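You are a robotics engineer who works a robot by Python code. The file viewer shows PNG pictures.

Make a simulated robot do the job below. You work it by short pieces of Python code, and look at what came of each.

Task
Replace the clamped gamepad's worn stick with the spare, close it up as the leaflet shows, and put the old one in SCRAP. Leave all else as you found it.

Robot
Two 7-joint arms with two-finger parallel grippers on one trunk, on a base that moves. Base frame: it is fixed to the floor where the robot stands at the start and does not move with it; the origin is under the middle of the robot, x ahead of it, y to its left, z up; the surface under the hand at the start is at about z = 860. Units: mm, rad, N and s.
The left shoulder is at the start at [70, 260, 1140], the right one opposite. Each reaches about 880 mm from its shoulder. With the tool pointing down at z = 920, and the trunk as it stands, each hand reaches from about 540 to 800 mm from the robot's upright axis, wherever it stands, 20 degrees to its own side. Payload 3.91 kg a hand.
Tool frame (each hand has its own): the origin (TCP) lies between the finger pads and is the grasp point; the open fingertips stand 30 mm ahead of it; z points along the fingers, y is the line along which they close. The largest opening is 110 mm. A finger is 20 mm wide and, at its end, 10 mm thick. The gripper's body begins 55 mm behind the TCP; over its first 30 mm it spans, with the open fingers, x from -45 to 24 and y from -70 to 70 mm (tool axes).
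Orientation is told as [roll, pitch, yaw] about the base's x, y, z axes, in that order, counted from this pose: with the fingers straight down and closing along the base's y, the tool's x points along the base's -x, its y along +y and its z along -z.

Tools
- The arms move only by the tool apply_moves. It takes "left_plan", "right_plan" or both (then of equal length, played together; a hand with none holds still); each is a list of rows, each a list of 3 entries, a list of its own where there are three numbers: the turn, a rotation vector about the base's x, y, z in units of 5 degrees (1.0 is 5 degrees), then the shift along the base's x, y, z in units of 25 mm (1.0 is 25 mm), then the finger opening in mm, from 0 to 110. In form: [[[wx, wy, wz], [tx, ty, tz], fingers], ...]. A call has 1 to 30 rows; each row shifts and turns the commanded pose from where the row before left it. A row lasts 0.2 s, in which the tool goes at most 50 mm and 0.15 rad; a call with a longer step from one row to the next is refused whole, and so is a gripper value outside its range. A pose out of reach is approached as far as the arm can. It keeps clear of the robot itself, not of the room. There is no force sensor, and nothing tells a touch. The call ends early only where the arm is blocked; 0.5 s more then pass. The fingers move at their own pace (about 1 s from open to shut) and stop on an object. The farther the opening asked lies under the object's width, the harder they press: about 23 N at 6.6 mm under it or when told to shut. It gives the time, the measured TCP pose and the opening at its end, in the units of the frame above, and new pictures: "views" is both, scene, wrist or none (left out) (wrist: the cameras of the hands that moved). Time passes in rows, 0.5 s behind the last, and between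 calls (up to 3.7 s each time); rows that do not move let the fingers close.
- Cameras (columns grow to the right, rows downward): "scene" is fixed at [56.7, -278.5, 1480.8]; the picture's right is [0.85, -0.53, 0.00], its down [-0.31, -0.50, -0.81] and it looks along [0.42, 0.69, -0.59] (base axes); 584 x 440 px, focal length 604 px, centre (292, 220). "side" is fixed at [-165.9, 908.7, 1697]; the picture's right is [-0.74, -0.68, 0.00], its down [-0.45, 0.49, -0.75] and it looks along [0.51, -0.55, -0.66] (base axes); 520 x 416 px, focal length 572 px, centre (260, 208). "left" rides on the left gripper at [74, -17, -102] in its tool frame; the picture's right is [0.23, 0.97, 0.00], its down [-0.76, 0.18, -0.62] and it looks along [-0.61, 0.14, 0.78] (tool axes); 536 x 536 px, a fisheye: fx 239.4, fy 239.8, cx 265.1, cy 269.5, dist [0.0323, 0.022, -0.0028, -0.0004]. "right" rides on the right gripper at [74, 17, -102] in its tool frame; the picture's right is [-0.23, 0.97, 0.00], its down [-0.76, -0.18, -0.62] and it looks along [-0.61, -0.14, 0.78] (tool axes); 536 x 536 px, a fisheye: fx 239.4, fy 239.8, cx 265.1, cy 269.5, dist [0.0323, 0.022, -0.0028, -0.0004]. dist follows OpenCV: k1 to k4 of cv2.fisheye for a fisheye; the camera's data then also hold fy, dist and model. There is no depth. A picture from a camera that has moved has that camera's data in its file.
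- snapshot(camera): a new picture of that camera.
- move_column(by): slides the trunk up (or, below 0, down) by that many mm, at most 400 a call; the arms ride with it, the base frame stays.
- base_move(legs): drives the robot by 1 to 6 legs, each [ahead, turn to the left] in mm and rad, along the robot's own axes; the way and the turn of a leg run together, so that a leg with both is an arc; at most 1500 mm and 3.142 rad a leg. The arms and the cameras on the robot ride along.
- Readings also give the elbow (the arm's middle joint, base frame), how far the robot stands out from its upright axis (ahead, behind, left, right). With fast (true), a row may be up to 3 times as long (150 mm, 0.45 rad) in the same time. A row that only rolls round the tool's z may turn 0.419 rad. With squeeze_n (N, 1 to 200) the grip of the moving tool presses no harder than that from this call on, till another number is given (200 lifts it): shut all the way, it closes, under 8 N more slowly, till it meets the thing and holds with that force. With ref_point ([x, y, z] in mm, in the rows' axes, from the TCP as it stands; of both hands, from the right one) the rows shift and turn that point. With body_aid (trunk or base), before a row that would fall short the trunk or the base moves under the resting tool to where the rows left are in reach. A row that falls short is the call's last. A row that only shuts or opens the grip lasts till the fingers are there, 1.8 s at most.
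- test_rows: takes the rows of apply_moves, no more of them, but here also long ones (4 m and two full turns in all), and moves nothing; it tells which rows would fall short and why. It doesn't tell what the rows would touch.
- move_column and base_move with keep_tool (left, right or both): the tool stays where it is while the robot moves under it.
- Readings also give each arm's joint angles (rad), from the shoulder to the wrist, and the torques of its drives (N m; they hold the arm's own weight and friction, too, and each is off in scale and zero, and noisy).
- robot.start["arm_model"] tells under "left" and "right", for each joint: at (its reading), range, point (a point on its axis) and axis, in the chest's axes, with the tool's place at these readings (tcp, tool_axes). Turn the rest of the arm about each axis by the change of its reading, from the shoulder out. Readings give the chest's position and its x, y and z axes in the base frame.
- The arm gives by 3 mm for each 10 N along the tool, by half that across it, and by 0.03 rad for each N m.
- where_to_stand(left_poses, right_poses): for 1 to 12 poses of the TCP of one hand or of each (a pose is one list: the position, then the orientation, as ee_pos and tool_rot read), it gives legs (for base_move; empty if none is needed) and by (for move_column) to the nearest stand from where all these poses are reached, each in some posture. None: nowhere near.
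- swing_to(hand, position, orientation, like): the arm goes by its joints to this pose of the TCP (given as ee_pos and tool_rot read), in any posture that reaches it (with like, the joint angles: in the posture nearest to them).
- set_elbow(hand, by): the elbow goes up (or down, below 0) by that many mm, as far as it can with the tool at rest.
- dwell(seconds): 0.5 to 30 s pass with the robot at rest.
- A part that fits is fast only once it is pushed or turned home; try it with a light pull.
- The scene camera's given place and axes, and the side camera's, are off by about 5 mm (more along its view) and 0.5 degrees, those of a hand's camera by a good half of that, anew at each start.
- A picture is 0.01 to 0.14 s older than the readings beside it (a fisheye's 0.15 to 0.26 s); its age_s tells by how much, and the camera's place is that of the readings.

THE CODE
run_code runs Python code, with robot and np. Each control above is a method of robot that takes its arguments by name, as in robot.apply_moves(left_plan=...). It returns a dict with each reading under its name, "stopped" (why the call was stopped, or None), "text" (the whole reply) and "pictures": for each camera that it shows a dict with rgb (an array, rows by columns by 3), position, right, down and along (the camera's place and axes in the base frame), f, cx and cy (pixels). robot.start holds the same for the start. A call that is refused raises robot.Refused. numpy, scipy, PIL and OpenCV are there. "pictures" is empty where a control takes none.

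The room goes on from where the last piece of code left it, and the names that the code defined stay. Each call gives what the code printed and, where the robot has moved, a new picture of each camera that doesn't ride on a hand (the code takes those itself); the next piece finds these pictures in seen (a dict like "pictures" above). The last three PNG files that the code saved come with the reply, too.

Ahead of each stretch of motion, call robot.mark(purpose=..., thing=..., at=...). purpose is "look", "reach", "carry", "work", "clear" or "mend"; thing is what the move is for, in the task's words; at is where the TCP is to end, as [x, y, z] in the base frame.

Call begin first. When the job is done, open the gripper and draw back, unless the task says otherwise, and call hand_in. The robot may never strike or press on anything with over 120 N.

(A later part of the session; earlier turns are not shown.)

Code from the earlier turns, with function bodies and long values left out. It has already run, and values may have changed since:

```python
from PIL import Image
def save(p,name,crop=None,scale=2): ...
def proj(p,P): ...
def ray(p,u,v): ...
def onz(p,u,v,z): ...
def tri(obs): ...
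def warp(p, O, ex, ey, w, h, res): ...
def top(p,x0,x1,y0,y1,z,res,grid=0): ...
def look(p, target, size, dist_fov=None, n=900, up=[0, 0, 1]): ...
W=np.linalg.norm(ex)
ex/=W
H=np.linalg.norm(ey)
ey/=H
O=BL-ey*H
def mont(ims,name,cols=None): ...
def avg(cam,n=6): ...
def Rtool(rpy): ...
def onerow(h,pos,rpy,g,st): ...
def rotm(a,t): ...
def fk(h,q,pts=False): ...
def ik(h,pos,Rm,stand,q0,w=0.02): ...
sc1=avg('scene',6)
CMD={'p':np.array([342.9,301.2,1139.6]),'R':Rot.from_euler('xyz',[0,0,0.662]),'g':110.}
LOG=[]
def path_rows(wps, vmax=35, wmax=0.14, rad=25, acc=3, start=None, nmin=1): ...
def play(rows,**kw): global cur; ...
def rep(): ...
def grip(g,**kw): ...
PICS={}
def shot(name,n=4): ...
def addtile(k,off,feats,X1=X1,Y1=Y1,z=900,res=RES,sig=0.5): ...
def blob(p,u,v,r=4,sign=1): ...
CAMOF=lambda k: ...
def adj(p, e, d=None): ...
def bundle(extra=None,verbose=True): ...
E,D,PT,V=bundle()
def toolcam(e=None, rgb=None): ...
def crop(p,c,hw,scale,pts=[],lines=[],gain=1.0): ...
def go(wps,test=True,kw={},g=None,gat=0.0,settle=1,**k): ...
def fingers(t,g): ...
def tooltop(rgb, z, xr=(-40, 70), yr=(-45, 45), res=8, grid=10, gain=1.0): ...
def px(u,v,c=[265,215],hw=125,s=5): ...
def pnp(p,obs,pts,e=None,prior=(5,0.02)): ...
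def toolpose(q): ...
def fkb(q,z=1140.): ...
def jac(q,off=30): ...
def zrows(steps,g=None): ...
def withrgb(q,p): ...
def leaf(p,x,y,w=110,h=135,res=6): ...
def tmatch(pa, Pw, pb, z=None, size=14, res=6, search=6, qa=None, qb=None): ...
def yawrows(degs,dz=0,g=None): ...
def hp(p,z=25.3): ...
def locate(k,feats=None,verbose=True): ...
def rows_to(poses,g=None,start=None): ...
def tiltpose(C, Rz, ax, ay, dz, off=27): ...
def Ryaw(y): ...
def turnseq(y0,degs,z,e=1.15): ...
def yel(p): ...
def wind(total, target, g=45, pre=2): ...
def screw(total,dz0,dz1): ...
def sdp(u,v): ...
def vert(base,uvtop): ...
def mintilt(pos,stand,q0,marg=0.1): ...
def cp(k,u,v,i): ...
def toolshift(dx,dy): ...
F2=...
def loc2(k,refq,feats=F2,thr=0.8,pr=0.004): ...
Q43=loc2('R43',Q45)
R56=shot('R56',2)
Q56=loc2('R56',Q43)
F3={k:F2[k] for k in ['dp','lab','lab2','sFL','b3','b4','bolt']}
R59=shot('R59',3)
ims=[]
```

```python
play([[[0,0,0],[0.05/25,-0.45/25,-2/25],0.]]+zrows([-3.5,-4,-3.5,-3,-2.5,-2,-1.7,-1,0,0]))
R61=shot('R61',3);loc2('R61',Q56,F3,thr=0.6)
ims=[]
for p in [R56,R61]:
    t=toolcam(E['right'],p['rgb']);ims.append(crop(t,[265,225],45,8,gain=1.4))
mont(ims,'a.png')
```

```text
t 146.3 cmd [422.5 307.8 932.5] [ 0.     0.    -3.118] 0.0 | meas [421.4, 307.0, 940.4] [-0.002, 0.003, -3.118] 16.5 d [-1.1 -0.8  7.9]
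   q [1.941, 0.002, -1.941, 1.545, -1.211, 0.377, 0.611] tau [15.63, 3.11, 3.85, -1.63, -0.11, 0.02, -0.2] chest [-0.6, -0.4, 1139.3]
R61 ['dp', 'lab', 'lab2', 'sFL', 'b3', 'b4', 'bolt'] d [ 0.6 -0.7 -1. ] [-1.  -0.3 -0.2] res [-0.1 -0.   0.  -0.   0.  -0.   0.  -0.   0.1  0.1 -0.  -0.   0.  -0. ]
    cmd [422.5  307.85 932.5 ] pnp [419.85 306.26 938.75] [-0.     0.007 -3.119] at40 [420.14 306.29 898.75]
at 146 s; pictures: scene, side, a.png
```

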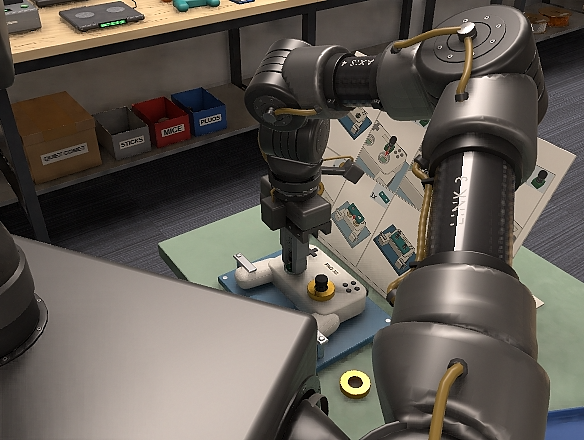

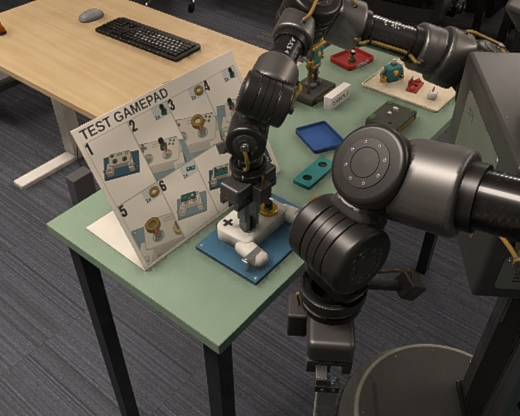

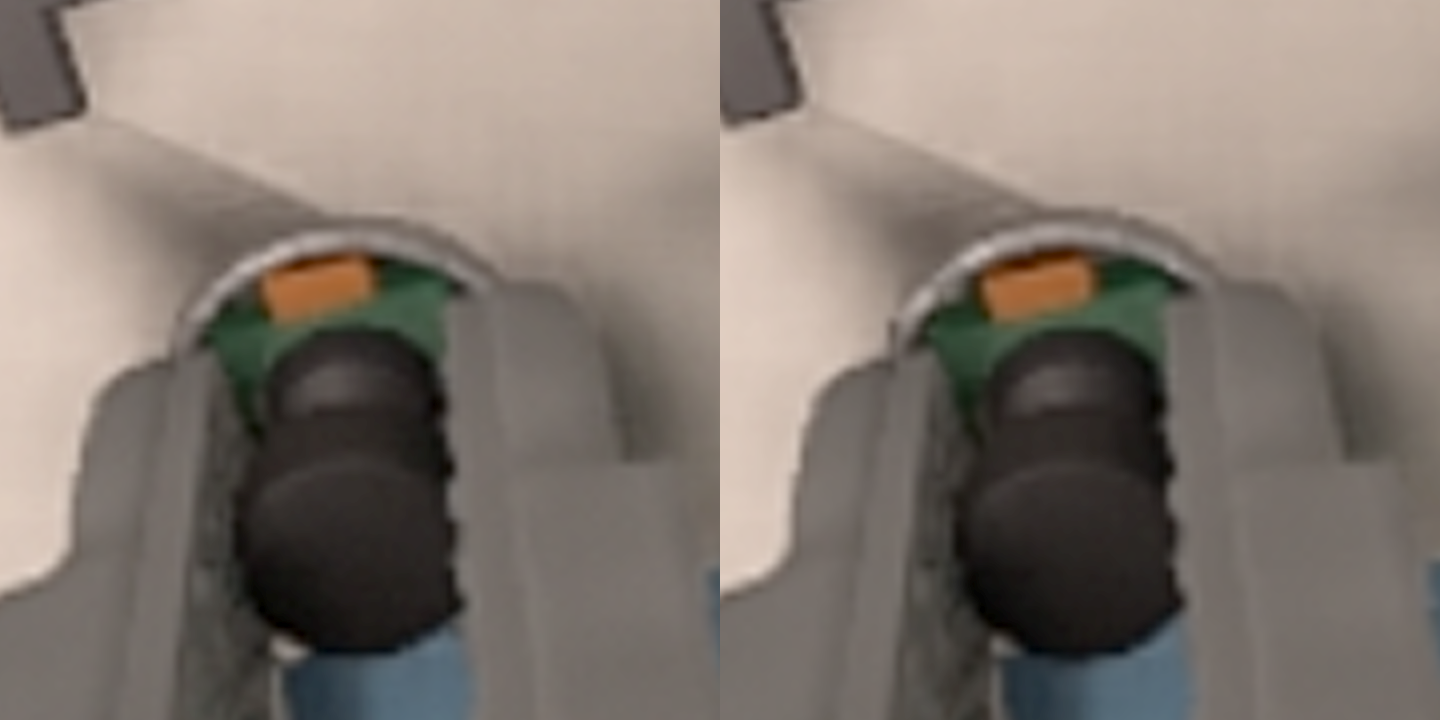

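```python
play(zrows([-1.5,-1,0,0]))
R62=shot('R62',2);loc2('R62',Q56,F3,thr=0.6)
robot.mark(purpose='work',thing="spare stick: light pull",at=[421,306.5,941])
z0=938.75+2.2
ims=[]
for p in [R61,R62]:
    t=toolcam(E['right'],p['rgb']);ims.append(crop(t,[265,225],45,8,gain=1.4))
mont(ims,'a.png')
```

```text
t 147.2 cmd [422.5 307.8 930. ] [ 0.     0.    -3.118] 0.0 | meas [420.7, 305.7, 938.3] [-0.004, 0.005, -3.118] 16.5 d [-1.8 -2.1  8.3]
   q [1.937, 0.003, -1.941, 1.548, -1.21, 0.37, 0.614] tau [14.25, 2.53, 3.23, -1.06, -0.31, 0.33, -0.16] chest [-0.6, -0.3, 1139.3]
R62 ['dp', 'lab', 'lab2', 'sFL', 'b3', 'b4', 'bolt'] d [ 0.9 -0.2 -1.3] [-1.2 -0.1 -0.5] res [-0.1 -0.   0.  -0.  -0.   0.   0.  -0.   0.   0.  -0.  -0.   0.   0. ]
    cmd [422.5  307.85 930.  ] pnp [419.74 306.1  937.03] [-0.003  0.008 -3.119] at40 [420.05 306.22 897.03]
at 147 s; pictures: scene, side, a.png
```

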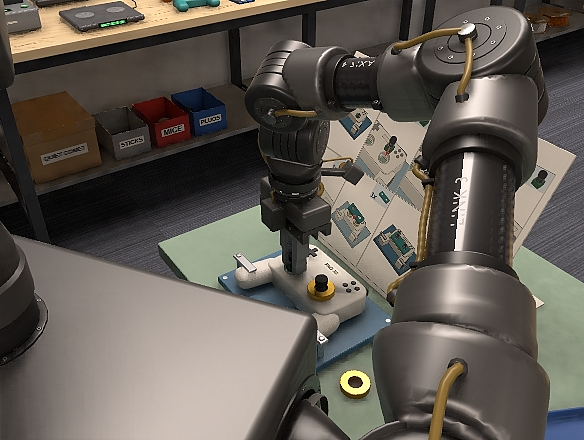

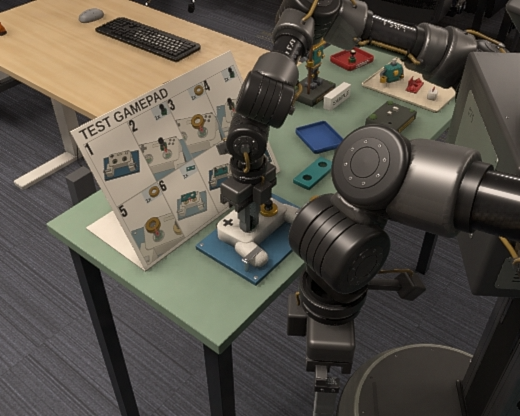

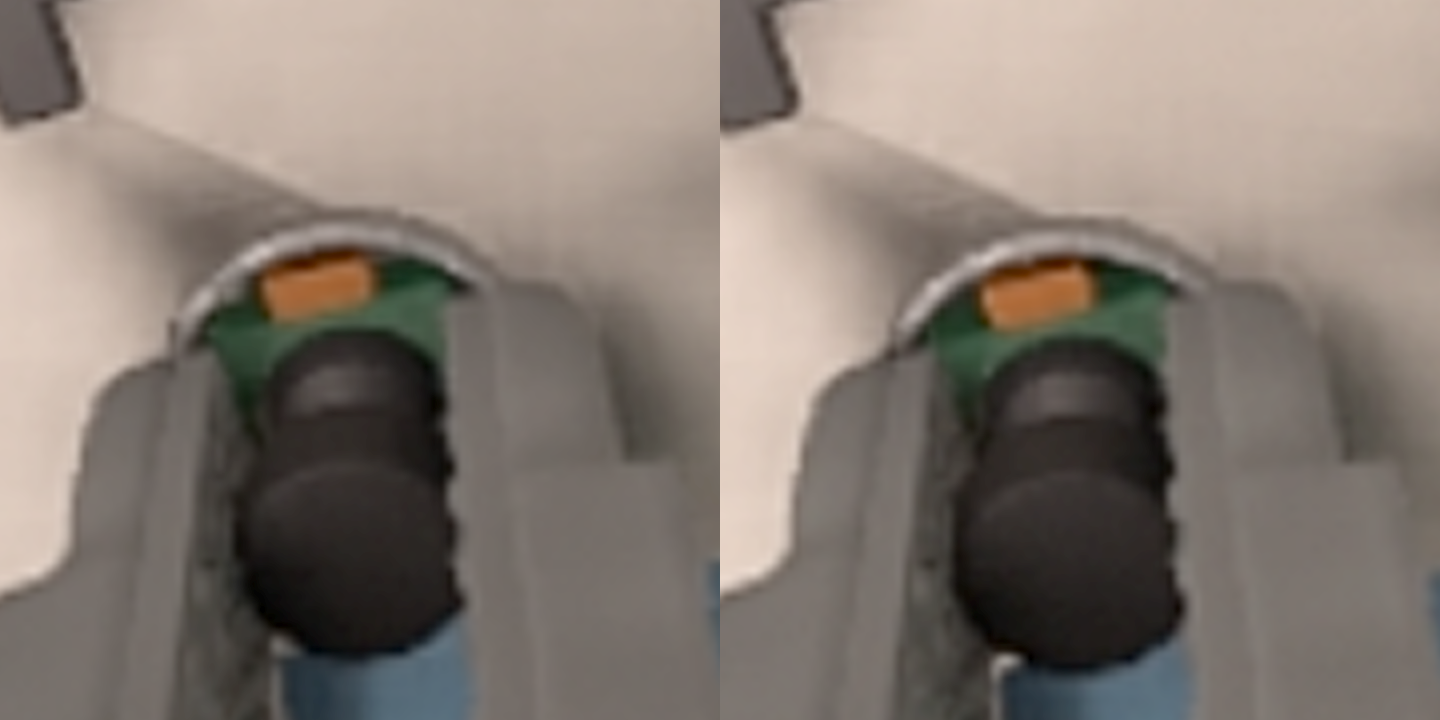

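```python
play(zrows([4,3.5,2,1,0.6,0,0]))
R63=shot('R63',3);loc2('R63',Q56,F3,thr=0.6)
ims=[]
for p in [R62,R63]:
    t=toolcam(E['right'],p['rgb']);ims.append(crop(t,[265,225],45,8,gain=1.4))
mont(ims,'a.png')
```

```text
t 148.7 cmd [422.5 307.8 941.1] [ 0.     0.    -3.118] 0.0 | meas [421.2, 306.2, 938.7] [-0.003, -0.001, -3.115] 16.5 d [-1.3 -1.6 -2.4]
   q [1.939, 0.005, -1.939, 1.548, -1.211, 0.377, 0.609] tau [24.42, 5.68, 7.49, -3.73, -0.69, -0.02, -0.19] chest [-0.9, 1.7, 1139.9]
R63 ['dp', 'lab', 'lab2', 'sFL', 'b3', 'b4', 'bolt'] d [ 0.1 -0.  -1.6] [-1.2 -1.8 -0.3] res [-0.1 -0.   0.   0.  -0.   0.  -0.  -0.   0.   0.   0.  -0.   0.1 -0.1]
    cmd [422.5  307.85 941.1 ] pnp [420.77 306.21 938.04] [-0.     0.001 -3.117] at40 [420.79 306.23 898.04]
at 149 s; pictures: scene, side, a.png
```

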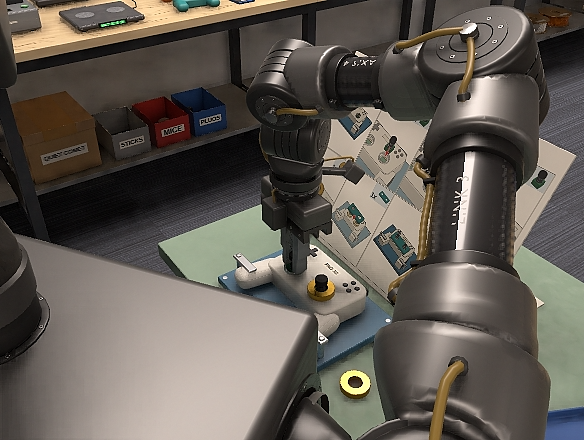

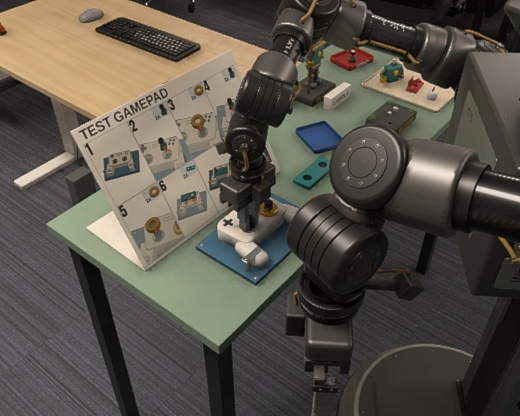

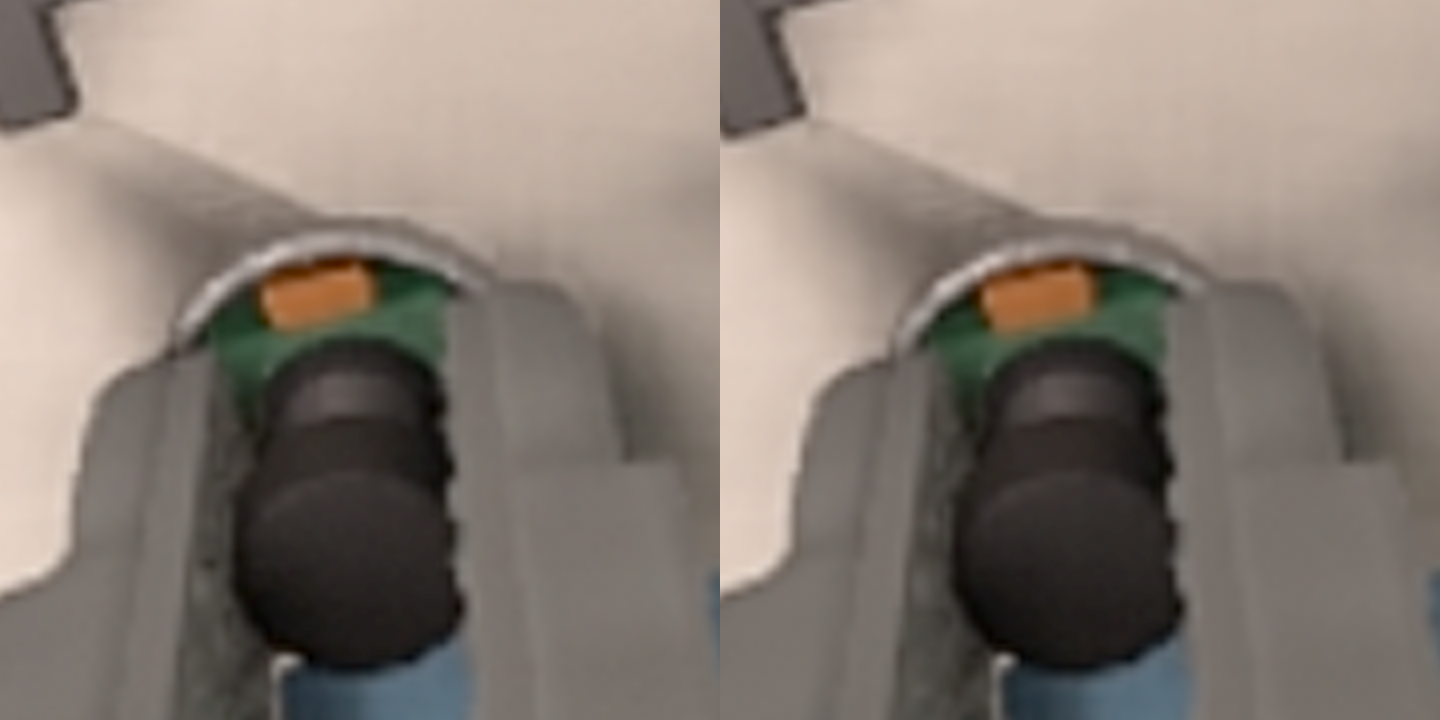

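```python
play(zrows([0.6,0.6,0,0]))
R64=shot('R64',3);loc2('R64',Q56,F3,thr=0.6)
```

```text
t 149.6 cmd [422.5 307.8 942.3] [ 0.     0.    -3.118] 0.0 | meas [420.9, 306.4, 940.5] [-0.005, -0.001, -3.115] 16.5 d [-1.6 -1.4 -1.8]
   q [1.943, 0.009, -1.936, 1.553, -1.211, 0.375, 0.611] tau [24.57, 5.48, 6.96, -3.48, -0.99, 0.1, -0.09] chest [-0.8, 1.9, 1139.9]
R64 ['dp', 'lab', 'lab2', 'sFL', 'b3', 'b4', 'bolt'] d [ 0.7  0.3 -2.2] [-1.2  0.3 -0.2] res [-0.  -0.   0.   0.  -0.   0.1  0.1  0.   0.  -0.   0.  -0.1 -0.1 -0. ]
    cmd [422.5  307.85 942.3 ] pnp [420.77 306.1  939.28] [-0.003  0.002 -3.117] at40 [420.83 306.21 899.28]
at 150 s; pictures: scene, side
```

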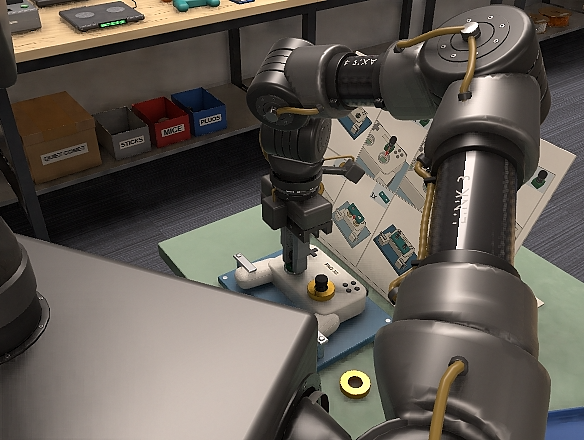

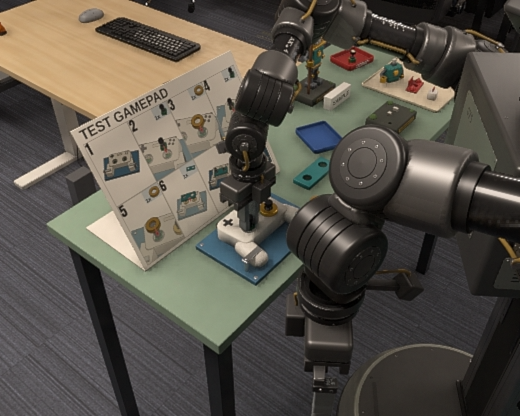

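```python
import inspect
print(CMD['p'],CMD['R'].as_euler('xyz'),CMD['g'])
for k in ['R56','R57','R58','R59','R60','R61','R62','R63','R64']:
    print(k,PICS[k]['cmd']['p'],PICS[k]['meas'])
p=shot('R65')
Image.fromarray(p['rgb']).resize((1072,1072),Image.BICUBIC).save('a.png')
mont([crop(PICS[k],[265,230],60,4) for k in ['R56','R59','R60','R62','R63','R65']],'b.png',3)
```

```text
[422.5  307.85 942.3 ] [ 0.     0.    -3.118] 0.0
R56 [423.05 308.5  935.  ] (array([421.4, 307.7, 941.1]), array([ 0.001,  0.003, -3.118]), 16.5)
R57 [423.05 308.5  942.  ] (array([421.9, 308. , 941.6]), array([ 0.003, -0.003, -3.116]), 16.5)
R58 [423.05 308.5  942.7 ] (array([422. , 308. , 941.7]), array([ 0.003, -0.003, -3.116]), 16.5)
R59 [423.05 308.5  944.2 ] (array([421.6, 307.4, 943.1]), array([ 0.003, -0.001, -3.118]), 16.5)
R60 [422.45 308.3  955.7 ] (array([420.8, 308.8, 955.2]), array([ 0.003, -0.001, -3.118]), 16.5)
R61 [422.5  307.85 932.5 ] (array([421.4, 307. , 940.4]), array([-0.002,  0.003, -3.118]), 16.5)
R62 [422.5  307.85 930.  ] (array([420.7, 305.7, 938.3]), array([-0.004,  0.005, -3.118]), 16.5)
R63 [422.5  307.85 941.1 ] (array([421.2, 306.2, 938.7]), array([-0.003, -0.001, -3.115]), 16.5)
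R64 [422.5  307.85 942.3 ] (array([420.9, 306.4, 940.5]), array([-0.005, -0.001, -3.115]), 16.5)
at 150 s; pictures: a.png, b.png
```

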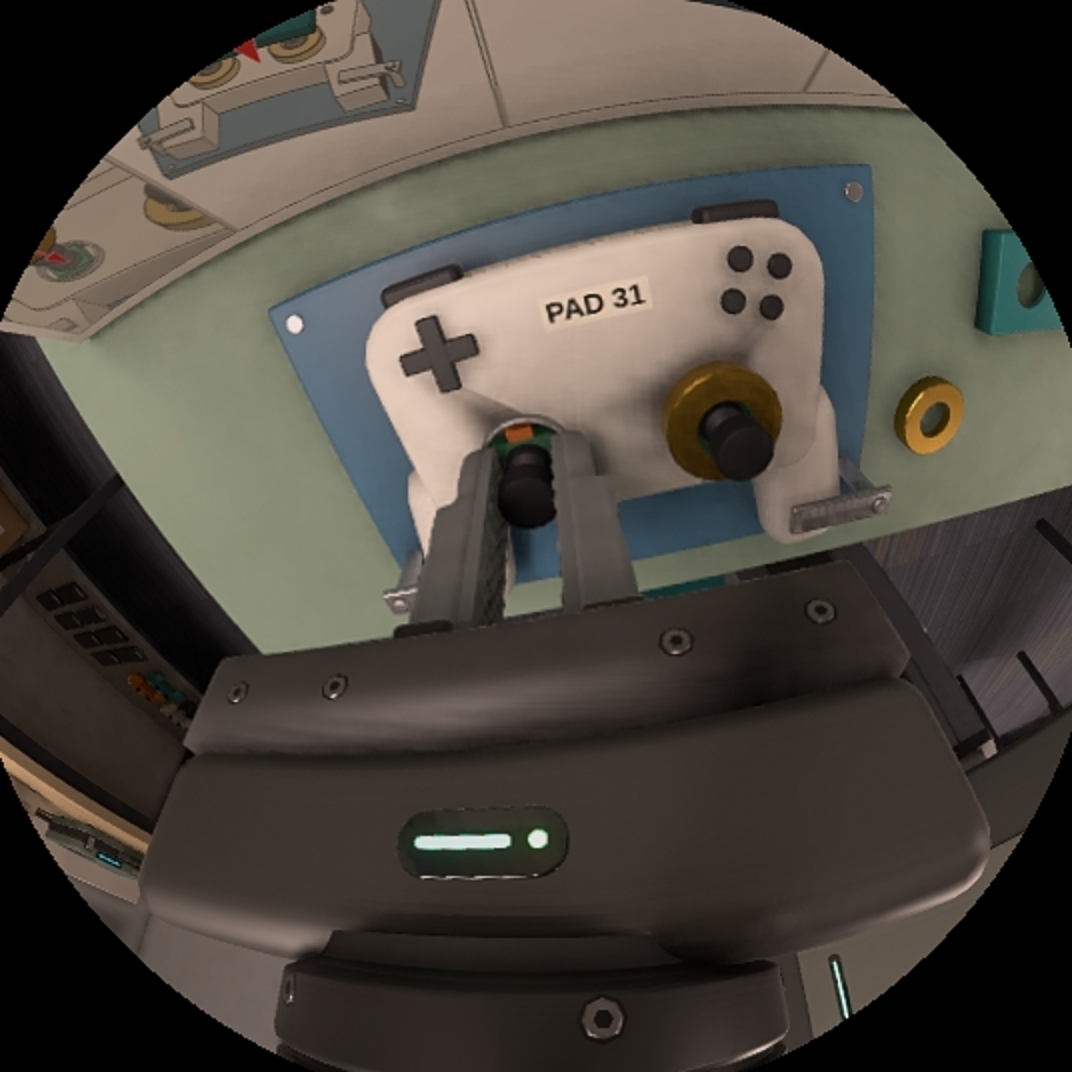

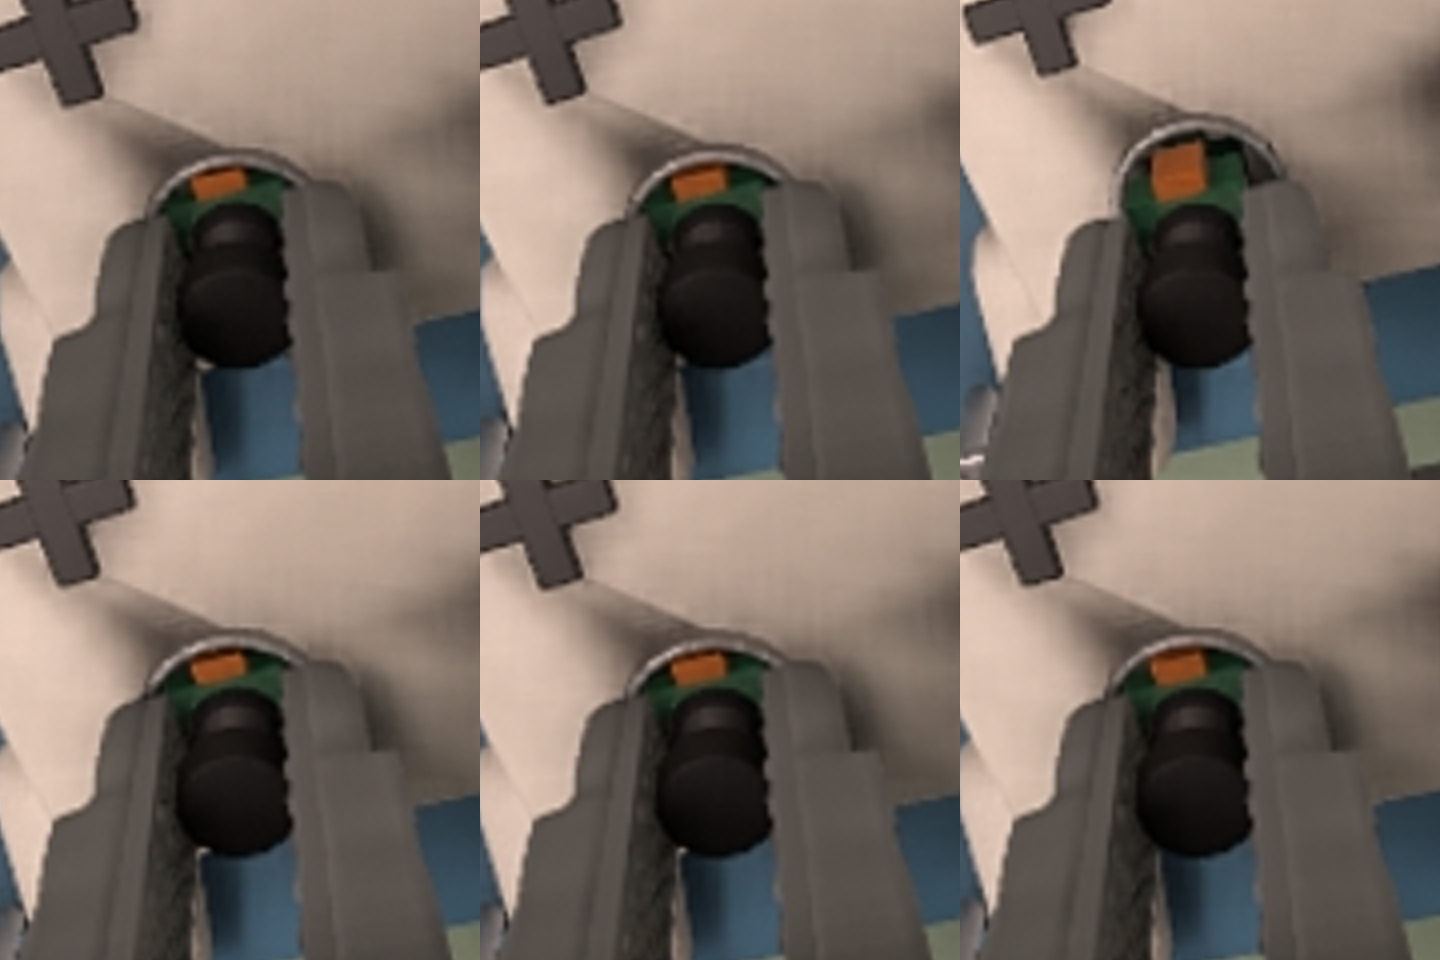

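```python
print(O,ex,ey,W,H)
s=avg('scene',6);d=avg('side',6)
Image.fromarray(s['rgb']).resize((1168,880),Image.BICUBIC).save('a.png')
print(V.keys())
try:
    q=withrgb(V['sc'] if 'sc' in V else list(V.values())[0],s['rgb'])
except Exception as e: print(e)
im=warp(sc1,O,ex,ey,W,H,3)
Image.fromarray(im).save('b.png')
```

```text
[ 669.021  504.476 1116.999] [ 0.04  -0.999 -0.002] [-0.499 -0.018 -0.866] 421.3442772840281 302.457806788789
dict_keys(['L1', 'R1', 'R2', 'R3', 'sc', 'sd'])
only integers, slices (`:`), ellipsis (`...`), numpy.newaxis (`None`) and integer or boolean arrays are valid indices
at 150 s; pictures: a.png, b.png
```

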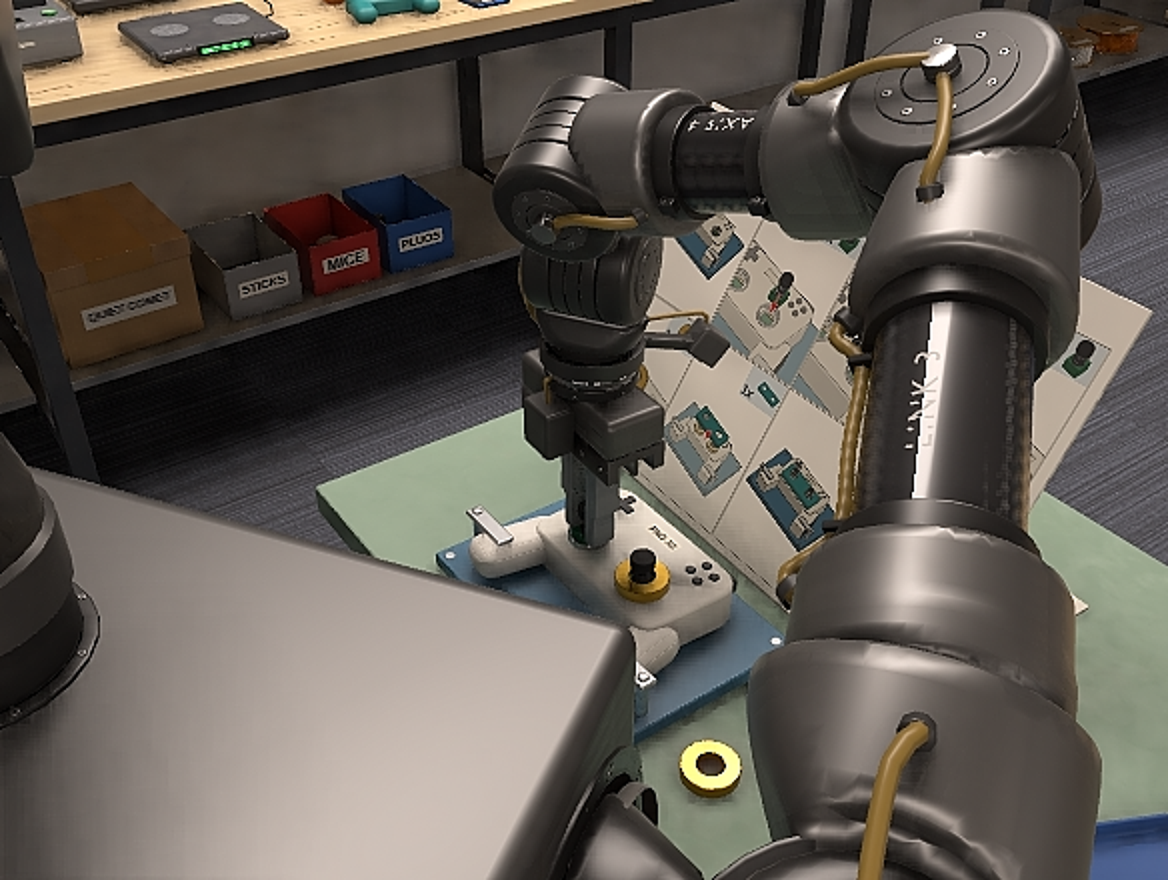

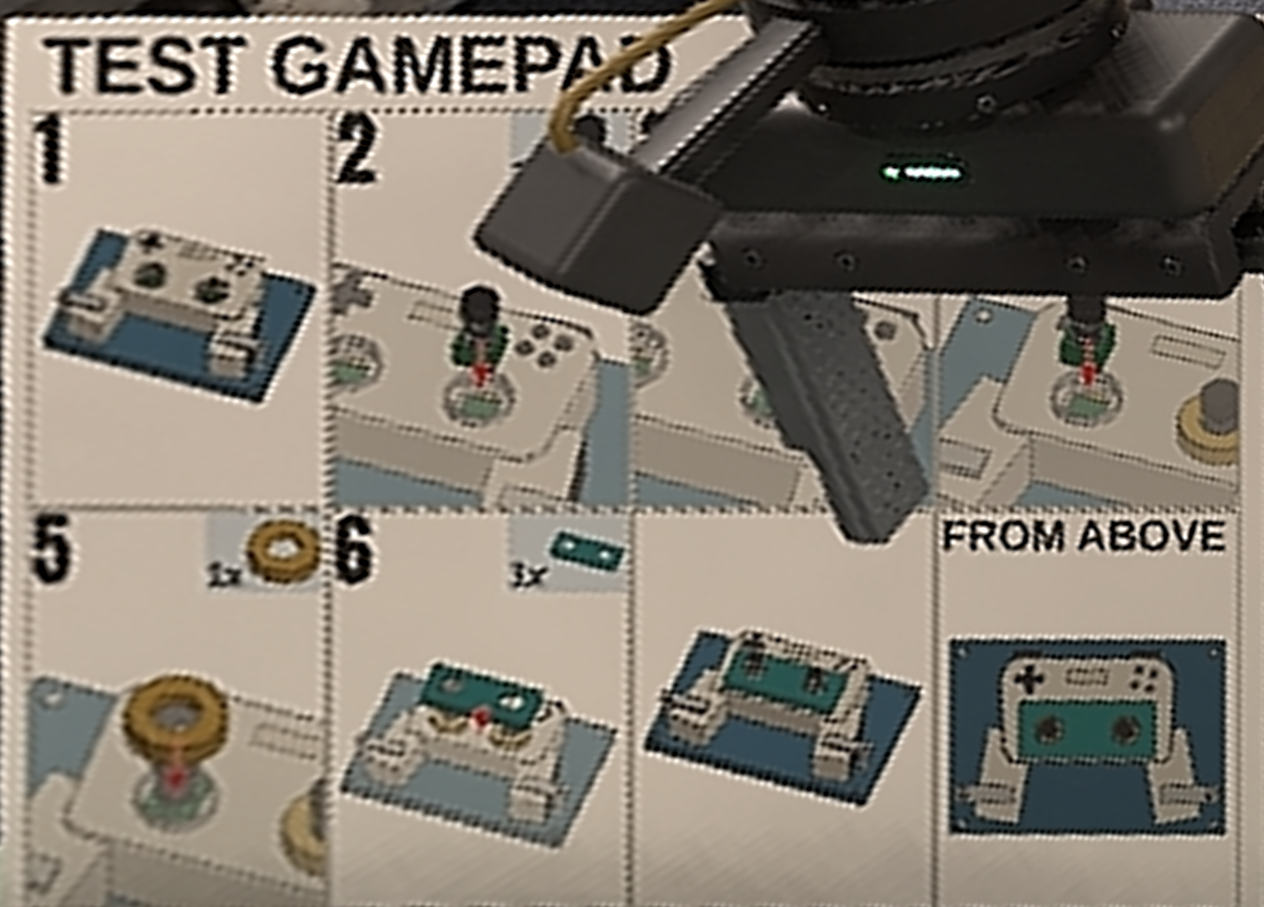

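```python
for i,(c_,r_) in enumerate(LOG):
    print(i,r_['time'],c_['p'].round(1),round(c_['R'].as_euler('xyz')[2],3),c_['g'],'|',r_['right_ee_pos'],r_['right_tool_rot'],r_['right_finger_gap'],(np.array(r_['right_ee_pos'])-c_['p']).round(1))
mont([crop(PICS[k],[265,230],60,4) for k in ['R42','R43','R44','R45','R55','R56']],'b.png',3)
for k in ['R42','R43','R44','R45','R55','R56']: print(k,PICS[k]['cmd']['p'],PICS[k]['meas'])
```

```text
0 6.9 [425. 274. 985.] -1.508 70.0 | [425.8, 274.7, 982.8] [0.0, -0.003, -1.509] 69.7 [ 0.8  0.7 -2.2]
1 8.4 [422.7 274.2 933.3] -1.508 60.0 | [422.1, 273.8, 933.9] [0.002, -0.003, -1.509] 60.1 [-0.6 -0.4  0.6]
2 13.6 [422.7 274.2 933.3] -1.508 0 | [421.7, 275.4, 933.4] [0.004, 0.0, -1.505] 49.1 [-1.   1.2  0.1]
3 26.0 [423.7 274.2 936.3] -1.508 0.0 | [421.7, 275.4, 933.4] [0.004, 0.0, -1.505] 49.1 [-2.   1.2 -2.9]
4 28.3 [422.9 274.2 935.5] -1.508 55.0 | [424.3, 273.2, 935.0] [0.003, 0.0, -1.507] 55.2 [ 1.4 -1.  -0.5]
5 29.4 [422.9 274.2 935.5] -1.508 0 | [424.5, 273.3, 934.8] [0.0, -0.002, -1.507] 46.3 [ 1.6 -0.9 -0.7]
6 32.3 [422.9 274.2 982. ] -1.508 0.0 | [422.0, 273.7, 982.0] [0.0, -0.002, -1.507] 46.3 [-0.9 -0.5 -0. ]
7 35.6 [462.   35.  891.7] -1.508 0.0 | [462.7, 35.2, 890.6] [0.0, -0.002, -1.507] 46.3 [ 0.7  0.2 -1.1]
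8 36.4 [462.   35.  891.7] -1.508 58 | [462.7, 35.5, 890.5] [0.0, -0.004, -1.507] 58.4 [ 0.7  0.5 -1.2]
9 39.9 [420.7 305.9 935.5] -1.508 50.0 | [420.7, 305.0, 935.0] [-0.002, -0.002, -1.507] 50.4 [-0.  -0.9 -0.5]
10 41.0 [420.7 305.9 935.5] -1.508 0 | [420.1, 305.8, 934.0] [0.002, 0.0, -1.509] 38.5 [-0.6 -0.1 -1.5]
11 42.3 [420.7 305.9 942.5] -1.508 0.0 | [421.7, 305.6, 937.6] [0.0, -0.002, -1.509] 38.5 [ 1.  -0.3 -4.9]
12 44.0 [420.7 305.9 934.6] -1.508 45.0 | [421.0, 306.3, 934.7] [0.0, -0.002, -1.509] 45.3 [0.3 0.4 0.1]
13 45.0 [420.7 305.9 934.6] -1.508 0 | [421.2, 304.8, 934.2] [0.002, 0.0, -1.509] 38.1 [ 0.5 -1.1 -0.4]
14 46.5 [420.7 305.9 934.6] -1.159 0.0 | [421.6, 304.8, 934.2] [0.002, 0.0, -1.16] 38.1 [ 0.9 -1.1 -0.4]
15 48.0 [420.7 305.9 937.1] -0.722 0.0 | [422.6, 307.1, 934.1] [0.0, -0.002, -0.723] 38.1 [ 1.9  1.2 -3. ]
16 49.9 [420.7 305.9 937.1] 0.15 0.0 | [422.8, 307.4, 934.2] [-0.001, -0.004, 0.153] 38.1 [ 2.1  1.5 -2.9]
17 50.8 [421.  305.9 941.6] 0.15 0.0 | [422.2, 306.7, 936.3] [-0.007, -0.004, 0.155] 38.5 [ 1.2  0.8 -5.3]
18 51.9 [421.  305.9 944.6] 0.15 0.0 | [423.0, 307.2, 940.5] [-0.005, 0.0, 0.151] 38.0 [ 2.   1.3 -4.1]
19 53.6 [421.8 306.4 934.7] 0.15 45.0 | [421.3, 306.3, 933.3] [-0.005, 0.0, 0.151] 45.3 [-0.5 -0.1 -1.4]
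20 54.9 [421.8 306.4 934.7] 0.15 0 | [423.1, 307.5, 934.2] [-0.004, 0.0, 0.151] 38.1 [ 1.3  1.1 -0.5]
21 56.2 [423.2 306.6 939.5] 0.15 0.0 | [424.1, 308.3, 935.5] [0.001, 0.053, 0.155] 38.1 [ 0.9  1.7 -4. ]
22 59.0 [420.9 305.9 938.2] -1.857 0.0 | [420.2, 306.2, 936.2] [-0.001, -0.001, -1.854] 37.6 [-0.7  0.3 -2. ]
23 60.4 [420.9 305.9 946.2] -1.857 30.0 | [422.4, 305.3, 945.8] [-0.001, 0.0, -1.857] 30.4 [ 1.5 -0.6 -0.4]
24 63.4 [420.7 305.9 934.6] 1.25 45.0 | [420.7, 305.3, 935.3] [0.004, -0.001, 1.251] 45.3 [ 0.  -0.6  0.7]
25 64.0 [420.7 305.9 934.6] 1.25 22 | [420.8, 305.7, 935.2] [0.004, -0.001, 1.251] 37.1 [ 0.1 -0.2  0.6]
26 65.1 [420.7 305.9 941.6] 1.25 22.0 | [420.9, 305.8, 935.2] [0.005, 0.005, 1.254] 37.1 [ 0.2 -0.1 -6.4]
27 66.1 [420.7 305.9 943.6] 1.25 22.0 | [421.7, 306.3, 938.9] [0.005, 0.001, 1.257] 37.1 [ 1.   0.4 -4.7]
28 70.5 [421.9 307.7 941. ] -2.502 22.0 | [422.1, 307.6, 941.2] [0.0, -0.004, -2.5] 37.1 [ 0.2 -0.1  0.2]
29 71.4 [421.9 307.7 943.5] -2.502 22.0 | [422.2, 307.7, 941.3] [0.003, -0.009, -2.498] 37.1 [ 0.3  0.  -2.2]
30 75.9 [419.9 306.6 943.3] 0.325 22.0 | [420.1, 306.8, 941.6] [-0.003, 0.0, 0.33] 37.1 [ 0.2  0.2 -1.7]
31 80.5 [420.9 306.9 935.2] 1.198 45.0 | [422.4, 306.1, 935.2] [-0.003, 0.001, 1.2] 45.1 [ 1.5 -0.8  0. ]
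32 81.3 [420.9 306.9 935.2] 1.198 22 | [420.6, 306.8, 935.2] [-0.003, 0.001, 1.2] 38.0 [-0.3 -0.1  0. ]
33 83.6 [420.9 306.9 938.7] -2.468 22.0 | [421.4, 307.1, 935.6] [0.005, 0.0, -2.463] 38.1 [ 0.5  0.2 -3.1]
34 85.9 [420.9 306.9 939.6] 0.325 22.0 | [421.3, 307.1, 937.2] [0.0, -0.003, 0.329] 38.3 [ 0.4  0.2 -2.4]
35 90.5 [420.9 306.9 936.6] 1.198 45.0 | [421.1, 306.5, 937.2] [-0.003, 0.001, 1.198] 45.0 [ 0.2 -0.4  0.6]
36 91.3 [420.9 306.9 936.6] 1.198 22 | [421.2, 306.7, 937.2] [-0.003, 0.001, 1.198] 38.3 [ 0.3 -0.2  0.6]
37 93.6 [420.9 306.9 940.1] -2.468 22.0 | [420.7, 307.4, 940.5] [-0.002, -0.003, -2.465] 38.4 [-0.2  0.5  0.4]
38 95.7 [421.1 306.6 972.1] -2.468 22.0 | [420.6, 305.9, 971.8] [-0.002, -0.003, -2.467] 38.4 [-0.5 -0.8 -0.3]
39 98.8 [392.  112.  890.8] -2.468 22.0 | [392.2, 112.3, 890.5] [0.0, -0.002, -2.467] 38.4 [ 0.2  0.3 -0.3]
40 99.6 [392.  112.  890.8] -2.468 48 | [392.2, 112.2, 890.5] [0.0, -0.002, -2.465] 48.4 [ 0.2  0.2 -0.3]
41 102.5 [420.9 306.9 942. ] -3.079 34.0 | [420.0, 307.3, 940.9] [0.0, 0.002, -3.077] 34.1 [-0.9  0.4 -1.1]
42 103.5 [421.4 306.3 942. ] -3.079 0.0 | [421.4, 306.9, 944.0] [0.0, 0.002, -3.077] 16.4 [0.  0.6 2. ]
43 104.8 [421.4 306.3 950. ] -3.079 0.0 | [421.3, 306.9, 952.0] [0.0, 0.004, -3.078] 16.4 [-0.1  0.6  2. ]
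44 106.5 [421.4 306.3 990. ] -3.079 0.0 | [421.8, 305.3, 991.4] [0.0, 0.002, -3.077] 16.4 [ 0.4 -1.   1.4]
45 115.8 [ 725. -482.  950.] -2.2 0.0 | [722.8, -481.8, 951.3] [0.002, 0.001, -2.204] 16.4 [-2.2  0.2  1.3]
46 117.6 [ 729. -486.  907.] -2.2 0.0 | [729.7, -488.6, 909.8] [0.002, 0.001, -2.206] 16.4 [ 0.7 -2.6  2.8]
47 118.5 [ 729. -486.  907.] -2.2 36 | [729.1, -486.7, 908.4] [0.005, 0.001, -2.195] 36.4 [ 0.1 -0.7  1.4]
48 123.0 [545.5 -89.5 940. ] -0.768 36.0 | [545.4, -92.9, 941.0] [0.0, -0.004, -0.769] 36.4 [-0.1 -3.4  1. ]
49 124.3 [545.1 -85.8 908.7] -0.768 30.0 | [544.4, -87.2, 909.1] [-0.002, -0.004, -0.769] 30.1 [-0.7 -1.4  0.4]
50 125.0 [544.8 -86.8 908.7] -0.768 0.0 | [544.3, -88.3, 908.4] [-0.002, -0.004, -0.769] 16.5 [-0.5 -1.5 -0.3]
51 126.8 [544.8 -86.8 988.7] -0.768 0.0 | [545.2, -87.5, 988.5] [-0.002, -0.004, -0.769] 16.5 [ 0.4 -0.7 -0.2]
52 131.0 [421.4 306.3 988. ] -3.115 0.0 | [419.7, 304.5, 987.7] [-0.005, 0.002, -3.113] 16.5 [-1.7 -1.8 -0.3]
53 136.6 [422.8 307.2 957.5] -3.118 0.0 | [420.9, 305.2, 957.0] [0.002, -0.001, -3.117] 16.5 [-1.9 -2.  -0.5]
54 138.5 [423.  308.5 941.5] -3.118 0.0 | [422.2, 306.7, 942.0] [0.003, -0.002, -3.117] 16.5 [-0.8 -1.8  0.5]
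55 139.8 [423.  308.5 935. ] -3.118 0.0 | [421.4, 307.7, 941.1] [0.001, 0.003, -3.118] 16.5 [-1.6 -0.8  6.1]
56 141.1 [423.  308.5 942. ] -3.118 0.0 | [421.9, 308.0, 941.6] [0.003, -0.003, -3.116] 16.5 [-1.1 -0.5 -0.4]
57 141.8 [423.  308.5 942.7] -3.118 0.0 | [422.0, 308.0, 941.7] [0.003, -0.003, -3.116] 16.5 [-1.  -0.5 -1. ]
58 142.7 [423.  308.5 944.2] -3.118 0.0 | [421.6, 307.4, 943.1] [0.003, -0.001, -3.118] 16.5 [-1.4 -1.1 -1.1]
59 144.0 [422.4 308.3 955.7] -3.118 0.0 | [420.8, 308.8, 955.2] [0.003, -0.001, -3.118] 16.5 [-1.6  0.5 -0.5]
60 146.3 [422.5 307.8 932.5] -3.118 0.0 | [421.4, 307.0, 940.4] [-0.002, 0.003, -3.118] 16.5 [-1.1 -0.8  7.9]
61 147.2 [422.5 307.8 930. ] -3.118 0.0 | [420.7, 305.7, 938.3] [-0.004, 0.005, -3.118] 16.5 [-1.8 -2.1  8.3]
62 148.7 [422.5 307.8 941.1] -3.118 0.0 | [421.2, 306.2, 938.7] [-0.003, -0.001, -3.115] 16.5 [-1.3 -1.6 -2.4]
63 149.6 [422.5 307.8 942.3] -3.118 0.0 | [420.9, 306.4, 940.5] [-0.005, -0.001, -3.115] 16.5 [-1.6 -1.4 -1.8]
R42 [420.9 306.9 942. ] (array([420. , 307.3, 940.9]), array([ 0.   ,  0.002, -3.077]), 34.1)
R43 [421.4 306.3 942. ] (array([421.4, 306.9, 944. ]), array([ 0.   ,  0.002, -3.077]), 16.4)
R44 [421.4 306.3 950. ] (array([421.3, 306.9, 952. ]), array([ 0.   ,  0.004, -3.078]), 16.4)
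R45 [421.4 306.3 990. ] (array([421.8, 305.3, 991.4]), array([ 0.   ,  0.002, -3.077]), 16.4)
R55 [423.05 308.5  941.5 ] (array([422.2, 306.7, 942. ]), array([ 0.003, -0.002, -3.117]), 16.5)
R56 [423.05 308.5  935.  ] (array([421.4, 307.7, 941.1]), array([ 0.001,  0.003, -3.118]), 16.5)
at 150 s; pictures: b.png
```

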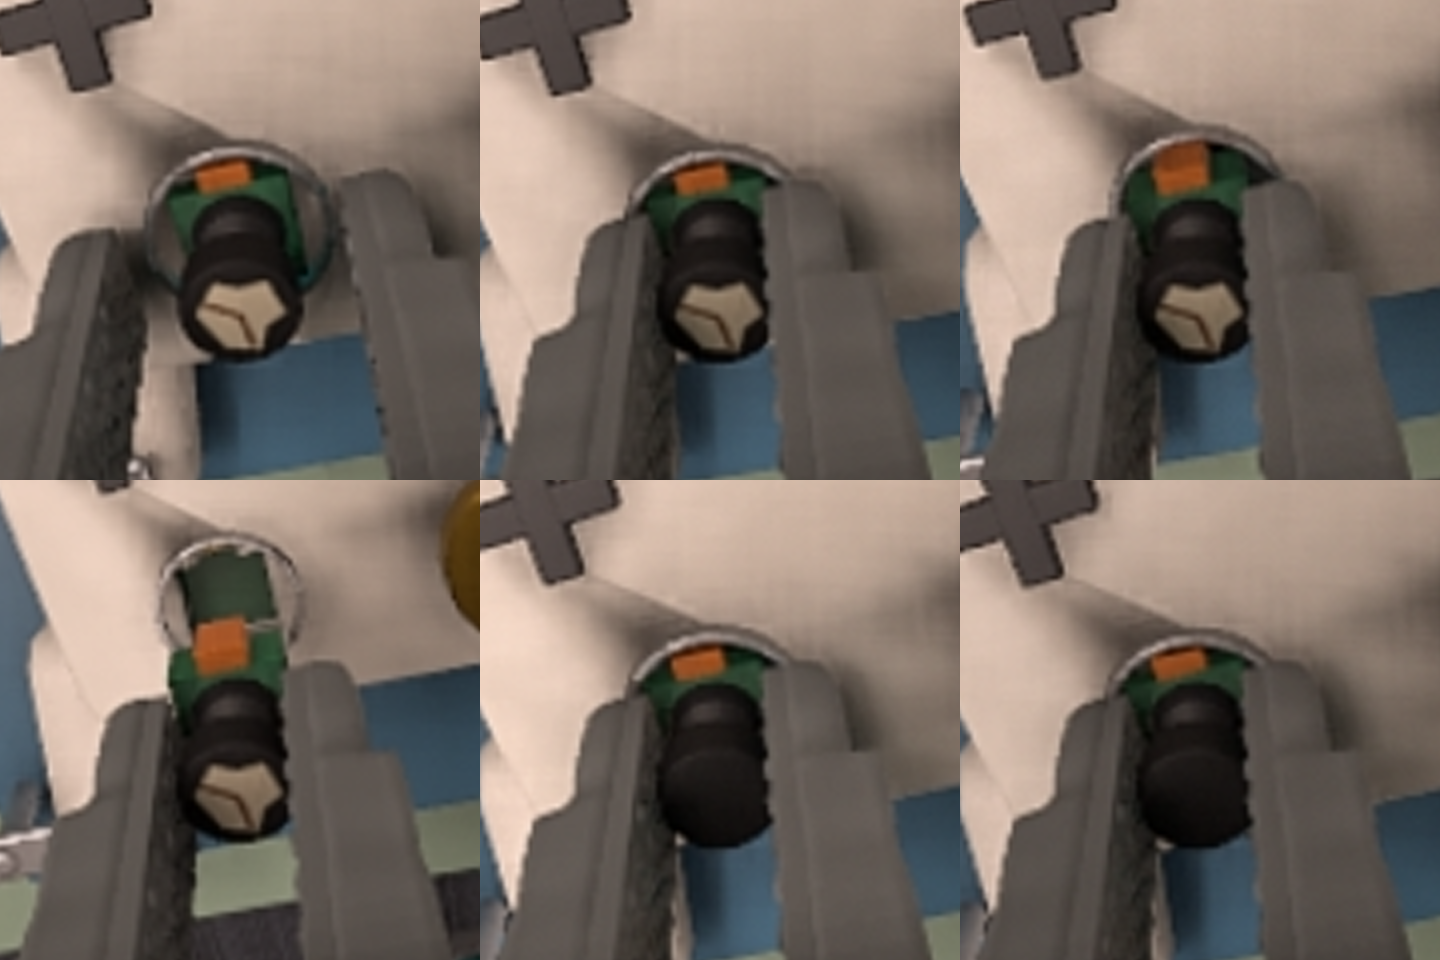

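```python
robot.mark(purpose="work",thing="spare stick",at=[422.5,307.85,954.3])
play(zrows([3,6,3,0,0]))
shot('R66')
for k in ['R56','R60','R61','R63','R65','R66']: loc2(k,Q56,F3)
mont([crop(PICS[k],[265,230],60,6) for k in ['R60','R66']],'b.png',2)
```

```text
t 150.7 cmd [422.5 307.8 954.3] [ 0.     0.    -3.118] 0.0 | meas [421.6, 305.5, 953.3] [-0.001, 0.001, -3.117] 16.5 d [-0.9 -2.3 -1. ]
   q [1.965, 0.007, -1.925, 1.548, -1.229, 0.401, 0.607] tau [23.43, 3.88, 8.36, -3.81, -0.15, -0.01, -0.09] chest [-0.7, 1.6, 1139.9]
R56 ['dp', 'lab', 'lab2', 'sFL', 'b3', 'b4', 'bolt'] d [ 0.3 -0.1 -1.6] [ 0.2 -1.  -0.7] res [ 0.  0.  0.  0. -0.  0. -0. -0.  0. -0. -0. -0.  0. -0.]
    cmd [423.05 308.5  935.  ] pnp [420.7  306.39 939.33] [ 0.002  0.005 -3.12 ] at40 [420.9  306.33 899.33]
R60 ['dp', 'lab', 'lab2', 'sFL', 'b3', 'b4', 'bolt'] d [ 0.7 -2.2 -1. ] [0.3 1.2 0.8] res [ 0.1 -0.1  0.  -0.  -0.  -0.   0.   0.2  0.1  0.  -0.  -0.  -0.1 -0. ]
    cmd [422.45 308.3  955.7 ] pnp [420.69 307.09 953.53] [ 0.004  0.003 -3.12 ] at40 [420.82 306.94 913.53]
R61 ['dp', 'lab', 'lab2', 'sFL', 'b3', 'b4', 'bolt'] d [ 0.6 -0.7 -1. ] [-1.  -0.3 -0.2] res [-0.1 -0.   0.  -0.   0.  -0.   0.  -0.   0.1  0.1 -0.  -0.   0.  -0. ]
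    cmd [422.5  307.85 932.5 ] pnp [419.85 306.26 938.75] [-0.     0.007 -3.119] at40 [420.14 306.29 898.75]
R63 ['dp', 'lab', 'lab2', 'sFL', 'b3', 'b4', 'bolt'] d [ 0.1 -0.  -1.6] [-1.2 -1.8 -0.3] res [-0.1 -0.   0.   0.  -0.   0.  -0.  -0.   0.   0.   0.  -0.   0.1 -0.1]
    cmd [422.5  307.85 941.1 ] pnp [420.77 306.21 938.04] [-0.     0.001 -3.117] at40 [420.79 306.23 898.04]
R65 ['dp', 'lab', 'lab2', 'sFL', 'b3', 'b4', 'bolt'] d [ 0.7  0.3 -2.2] [-1.2  0.3 -0.2] res [-0.   0.   0.   0.  -0.   0.1  0.1  0.   0.  -0.   0.  -0.1 -0.1 -0. ]
    cmd [422.5  307.85 942.3 ] pnp [420.77 306.1  939.28] [-0.003  0.002 -3.117] at40 [420.83 306.21 899.28]
R66 ['dp', 'lab', 'lab2', 'sFL', 'b3', 'b4', 'bolt'] d [ 0.7  0.6 -0.9] [-0.2  1.7 -1.9] res [ 0.  -0.   0.  -0.  -0.  -0.   0.1  0.1  0.1  0.  -0.  -0.  -0.2  0. ]
    cmd [422.5  307.85 954.3 ] pnp [420.41 305.53 952.76] [-0.     0.002 -3.119] at40 [420.5  305.54 912.76]
at 151 s; pictures: scene, side, b.png
```

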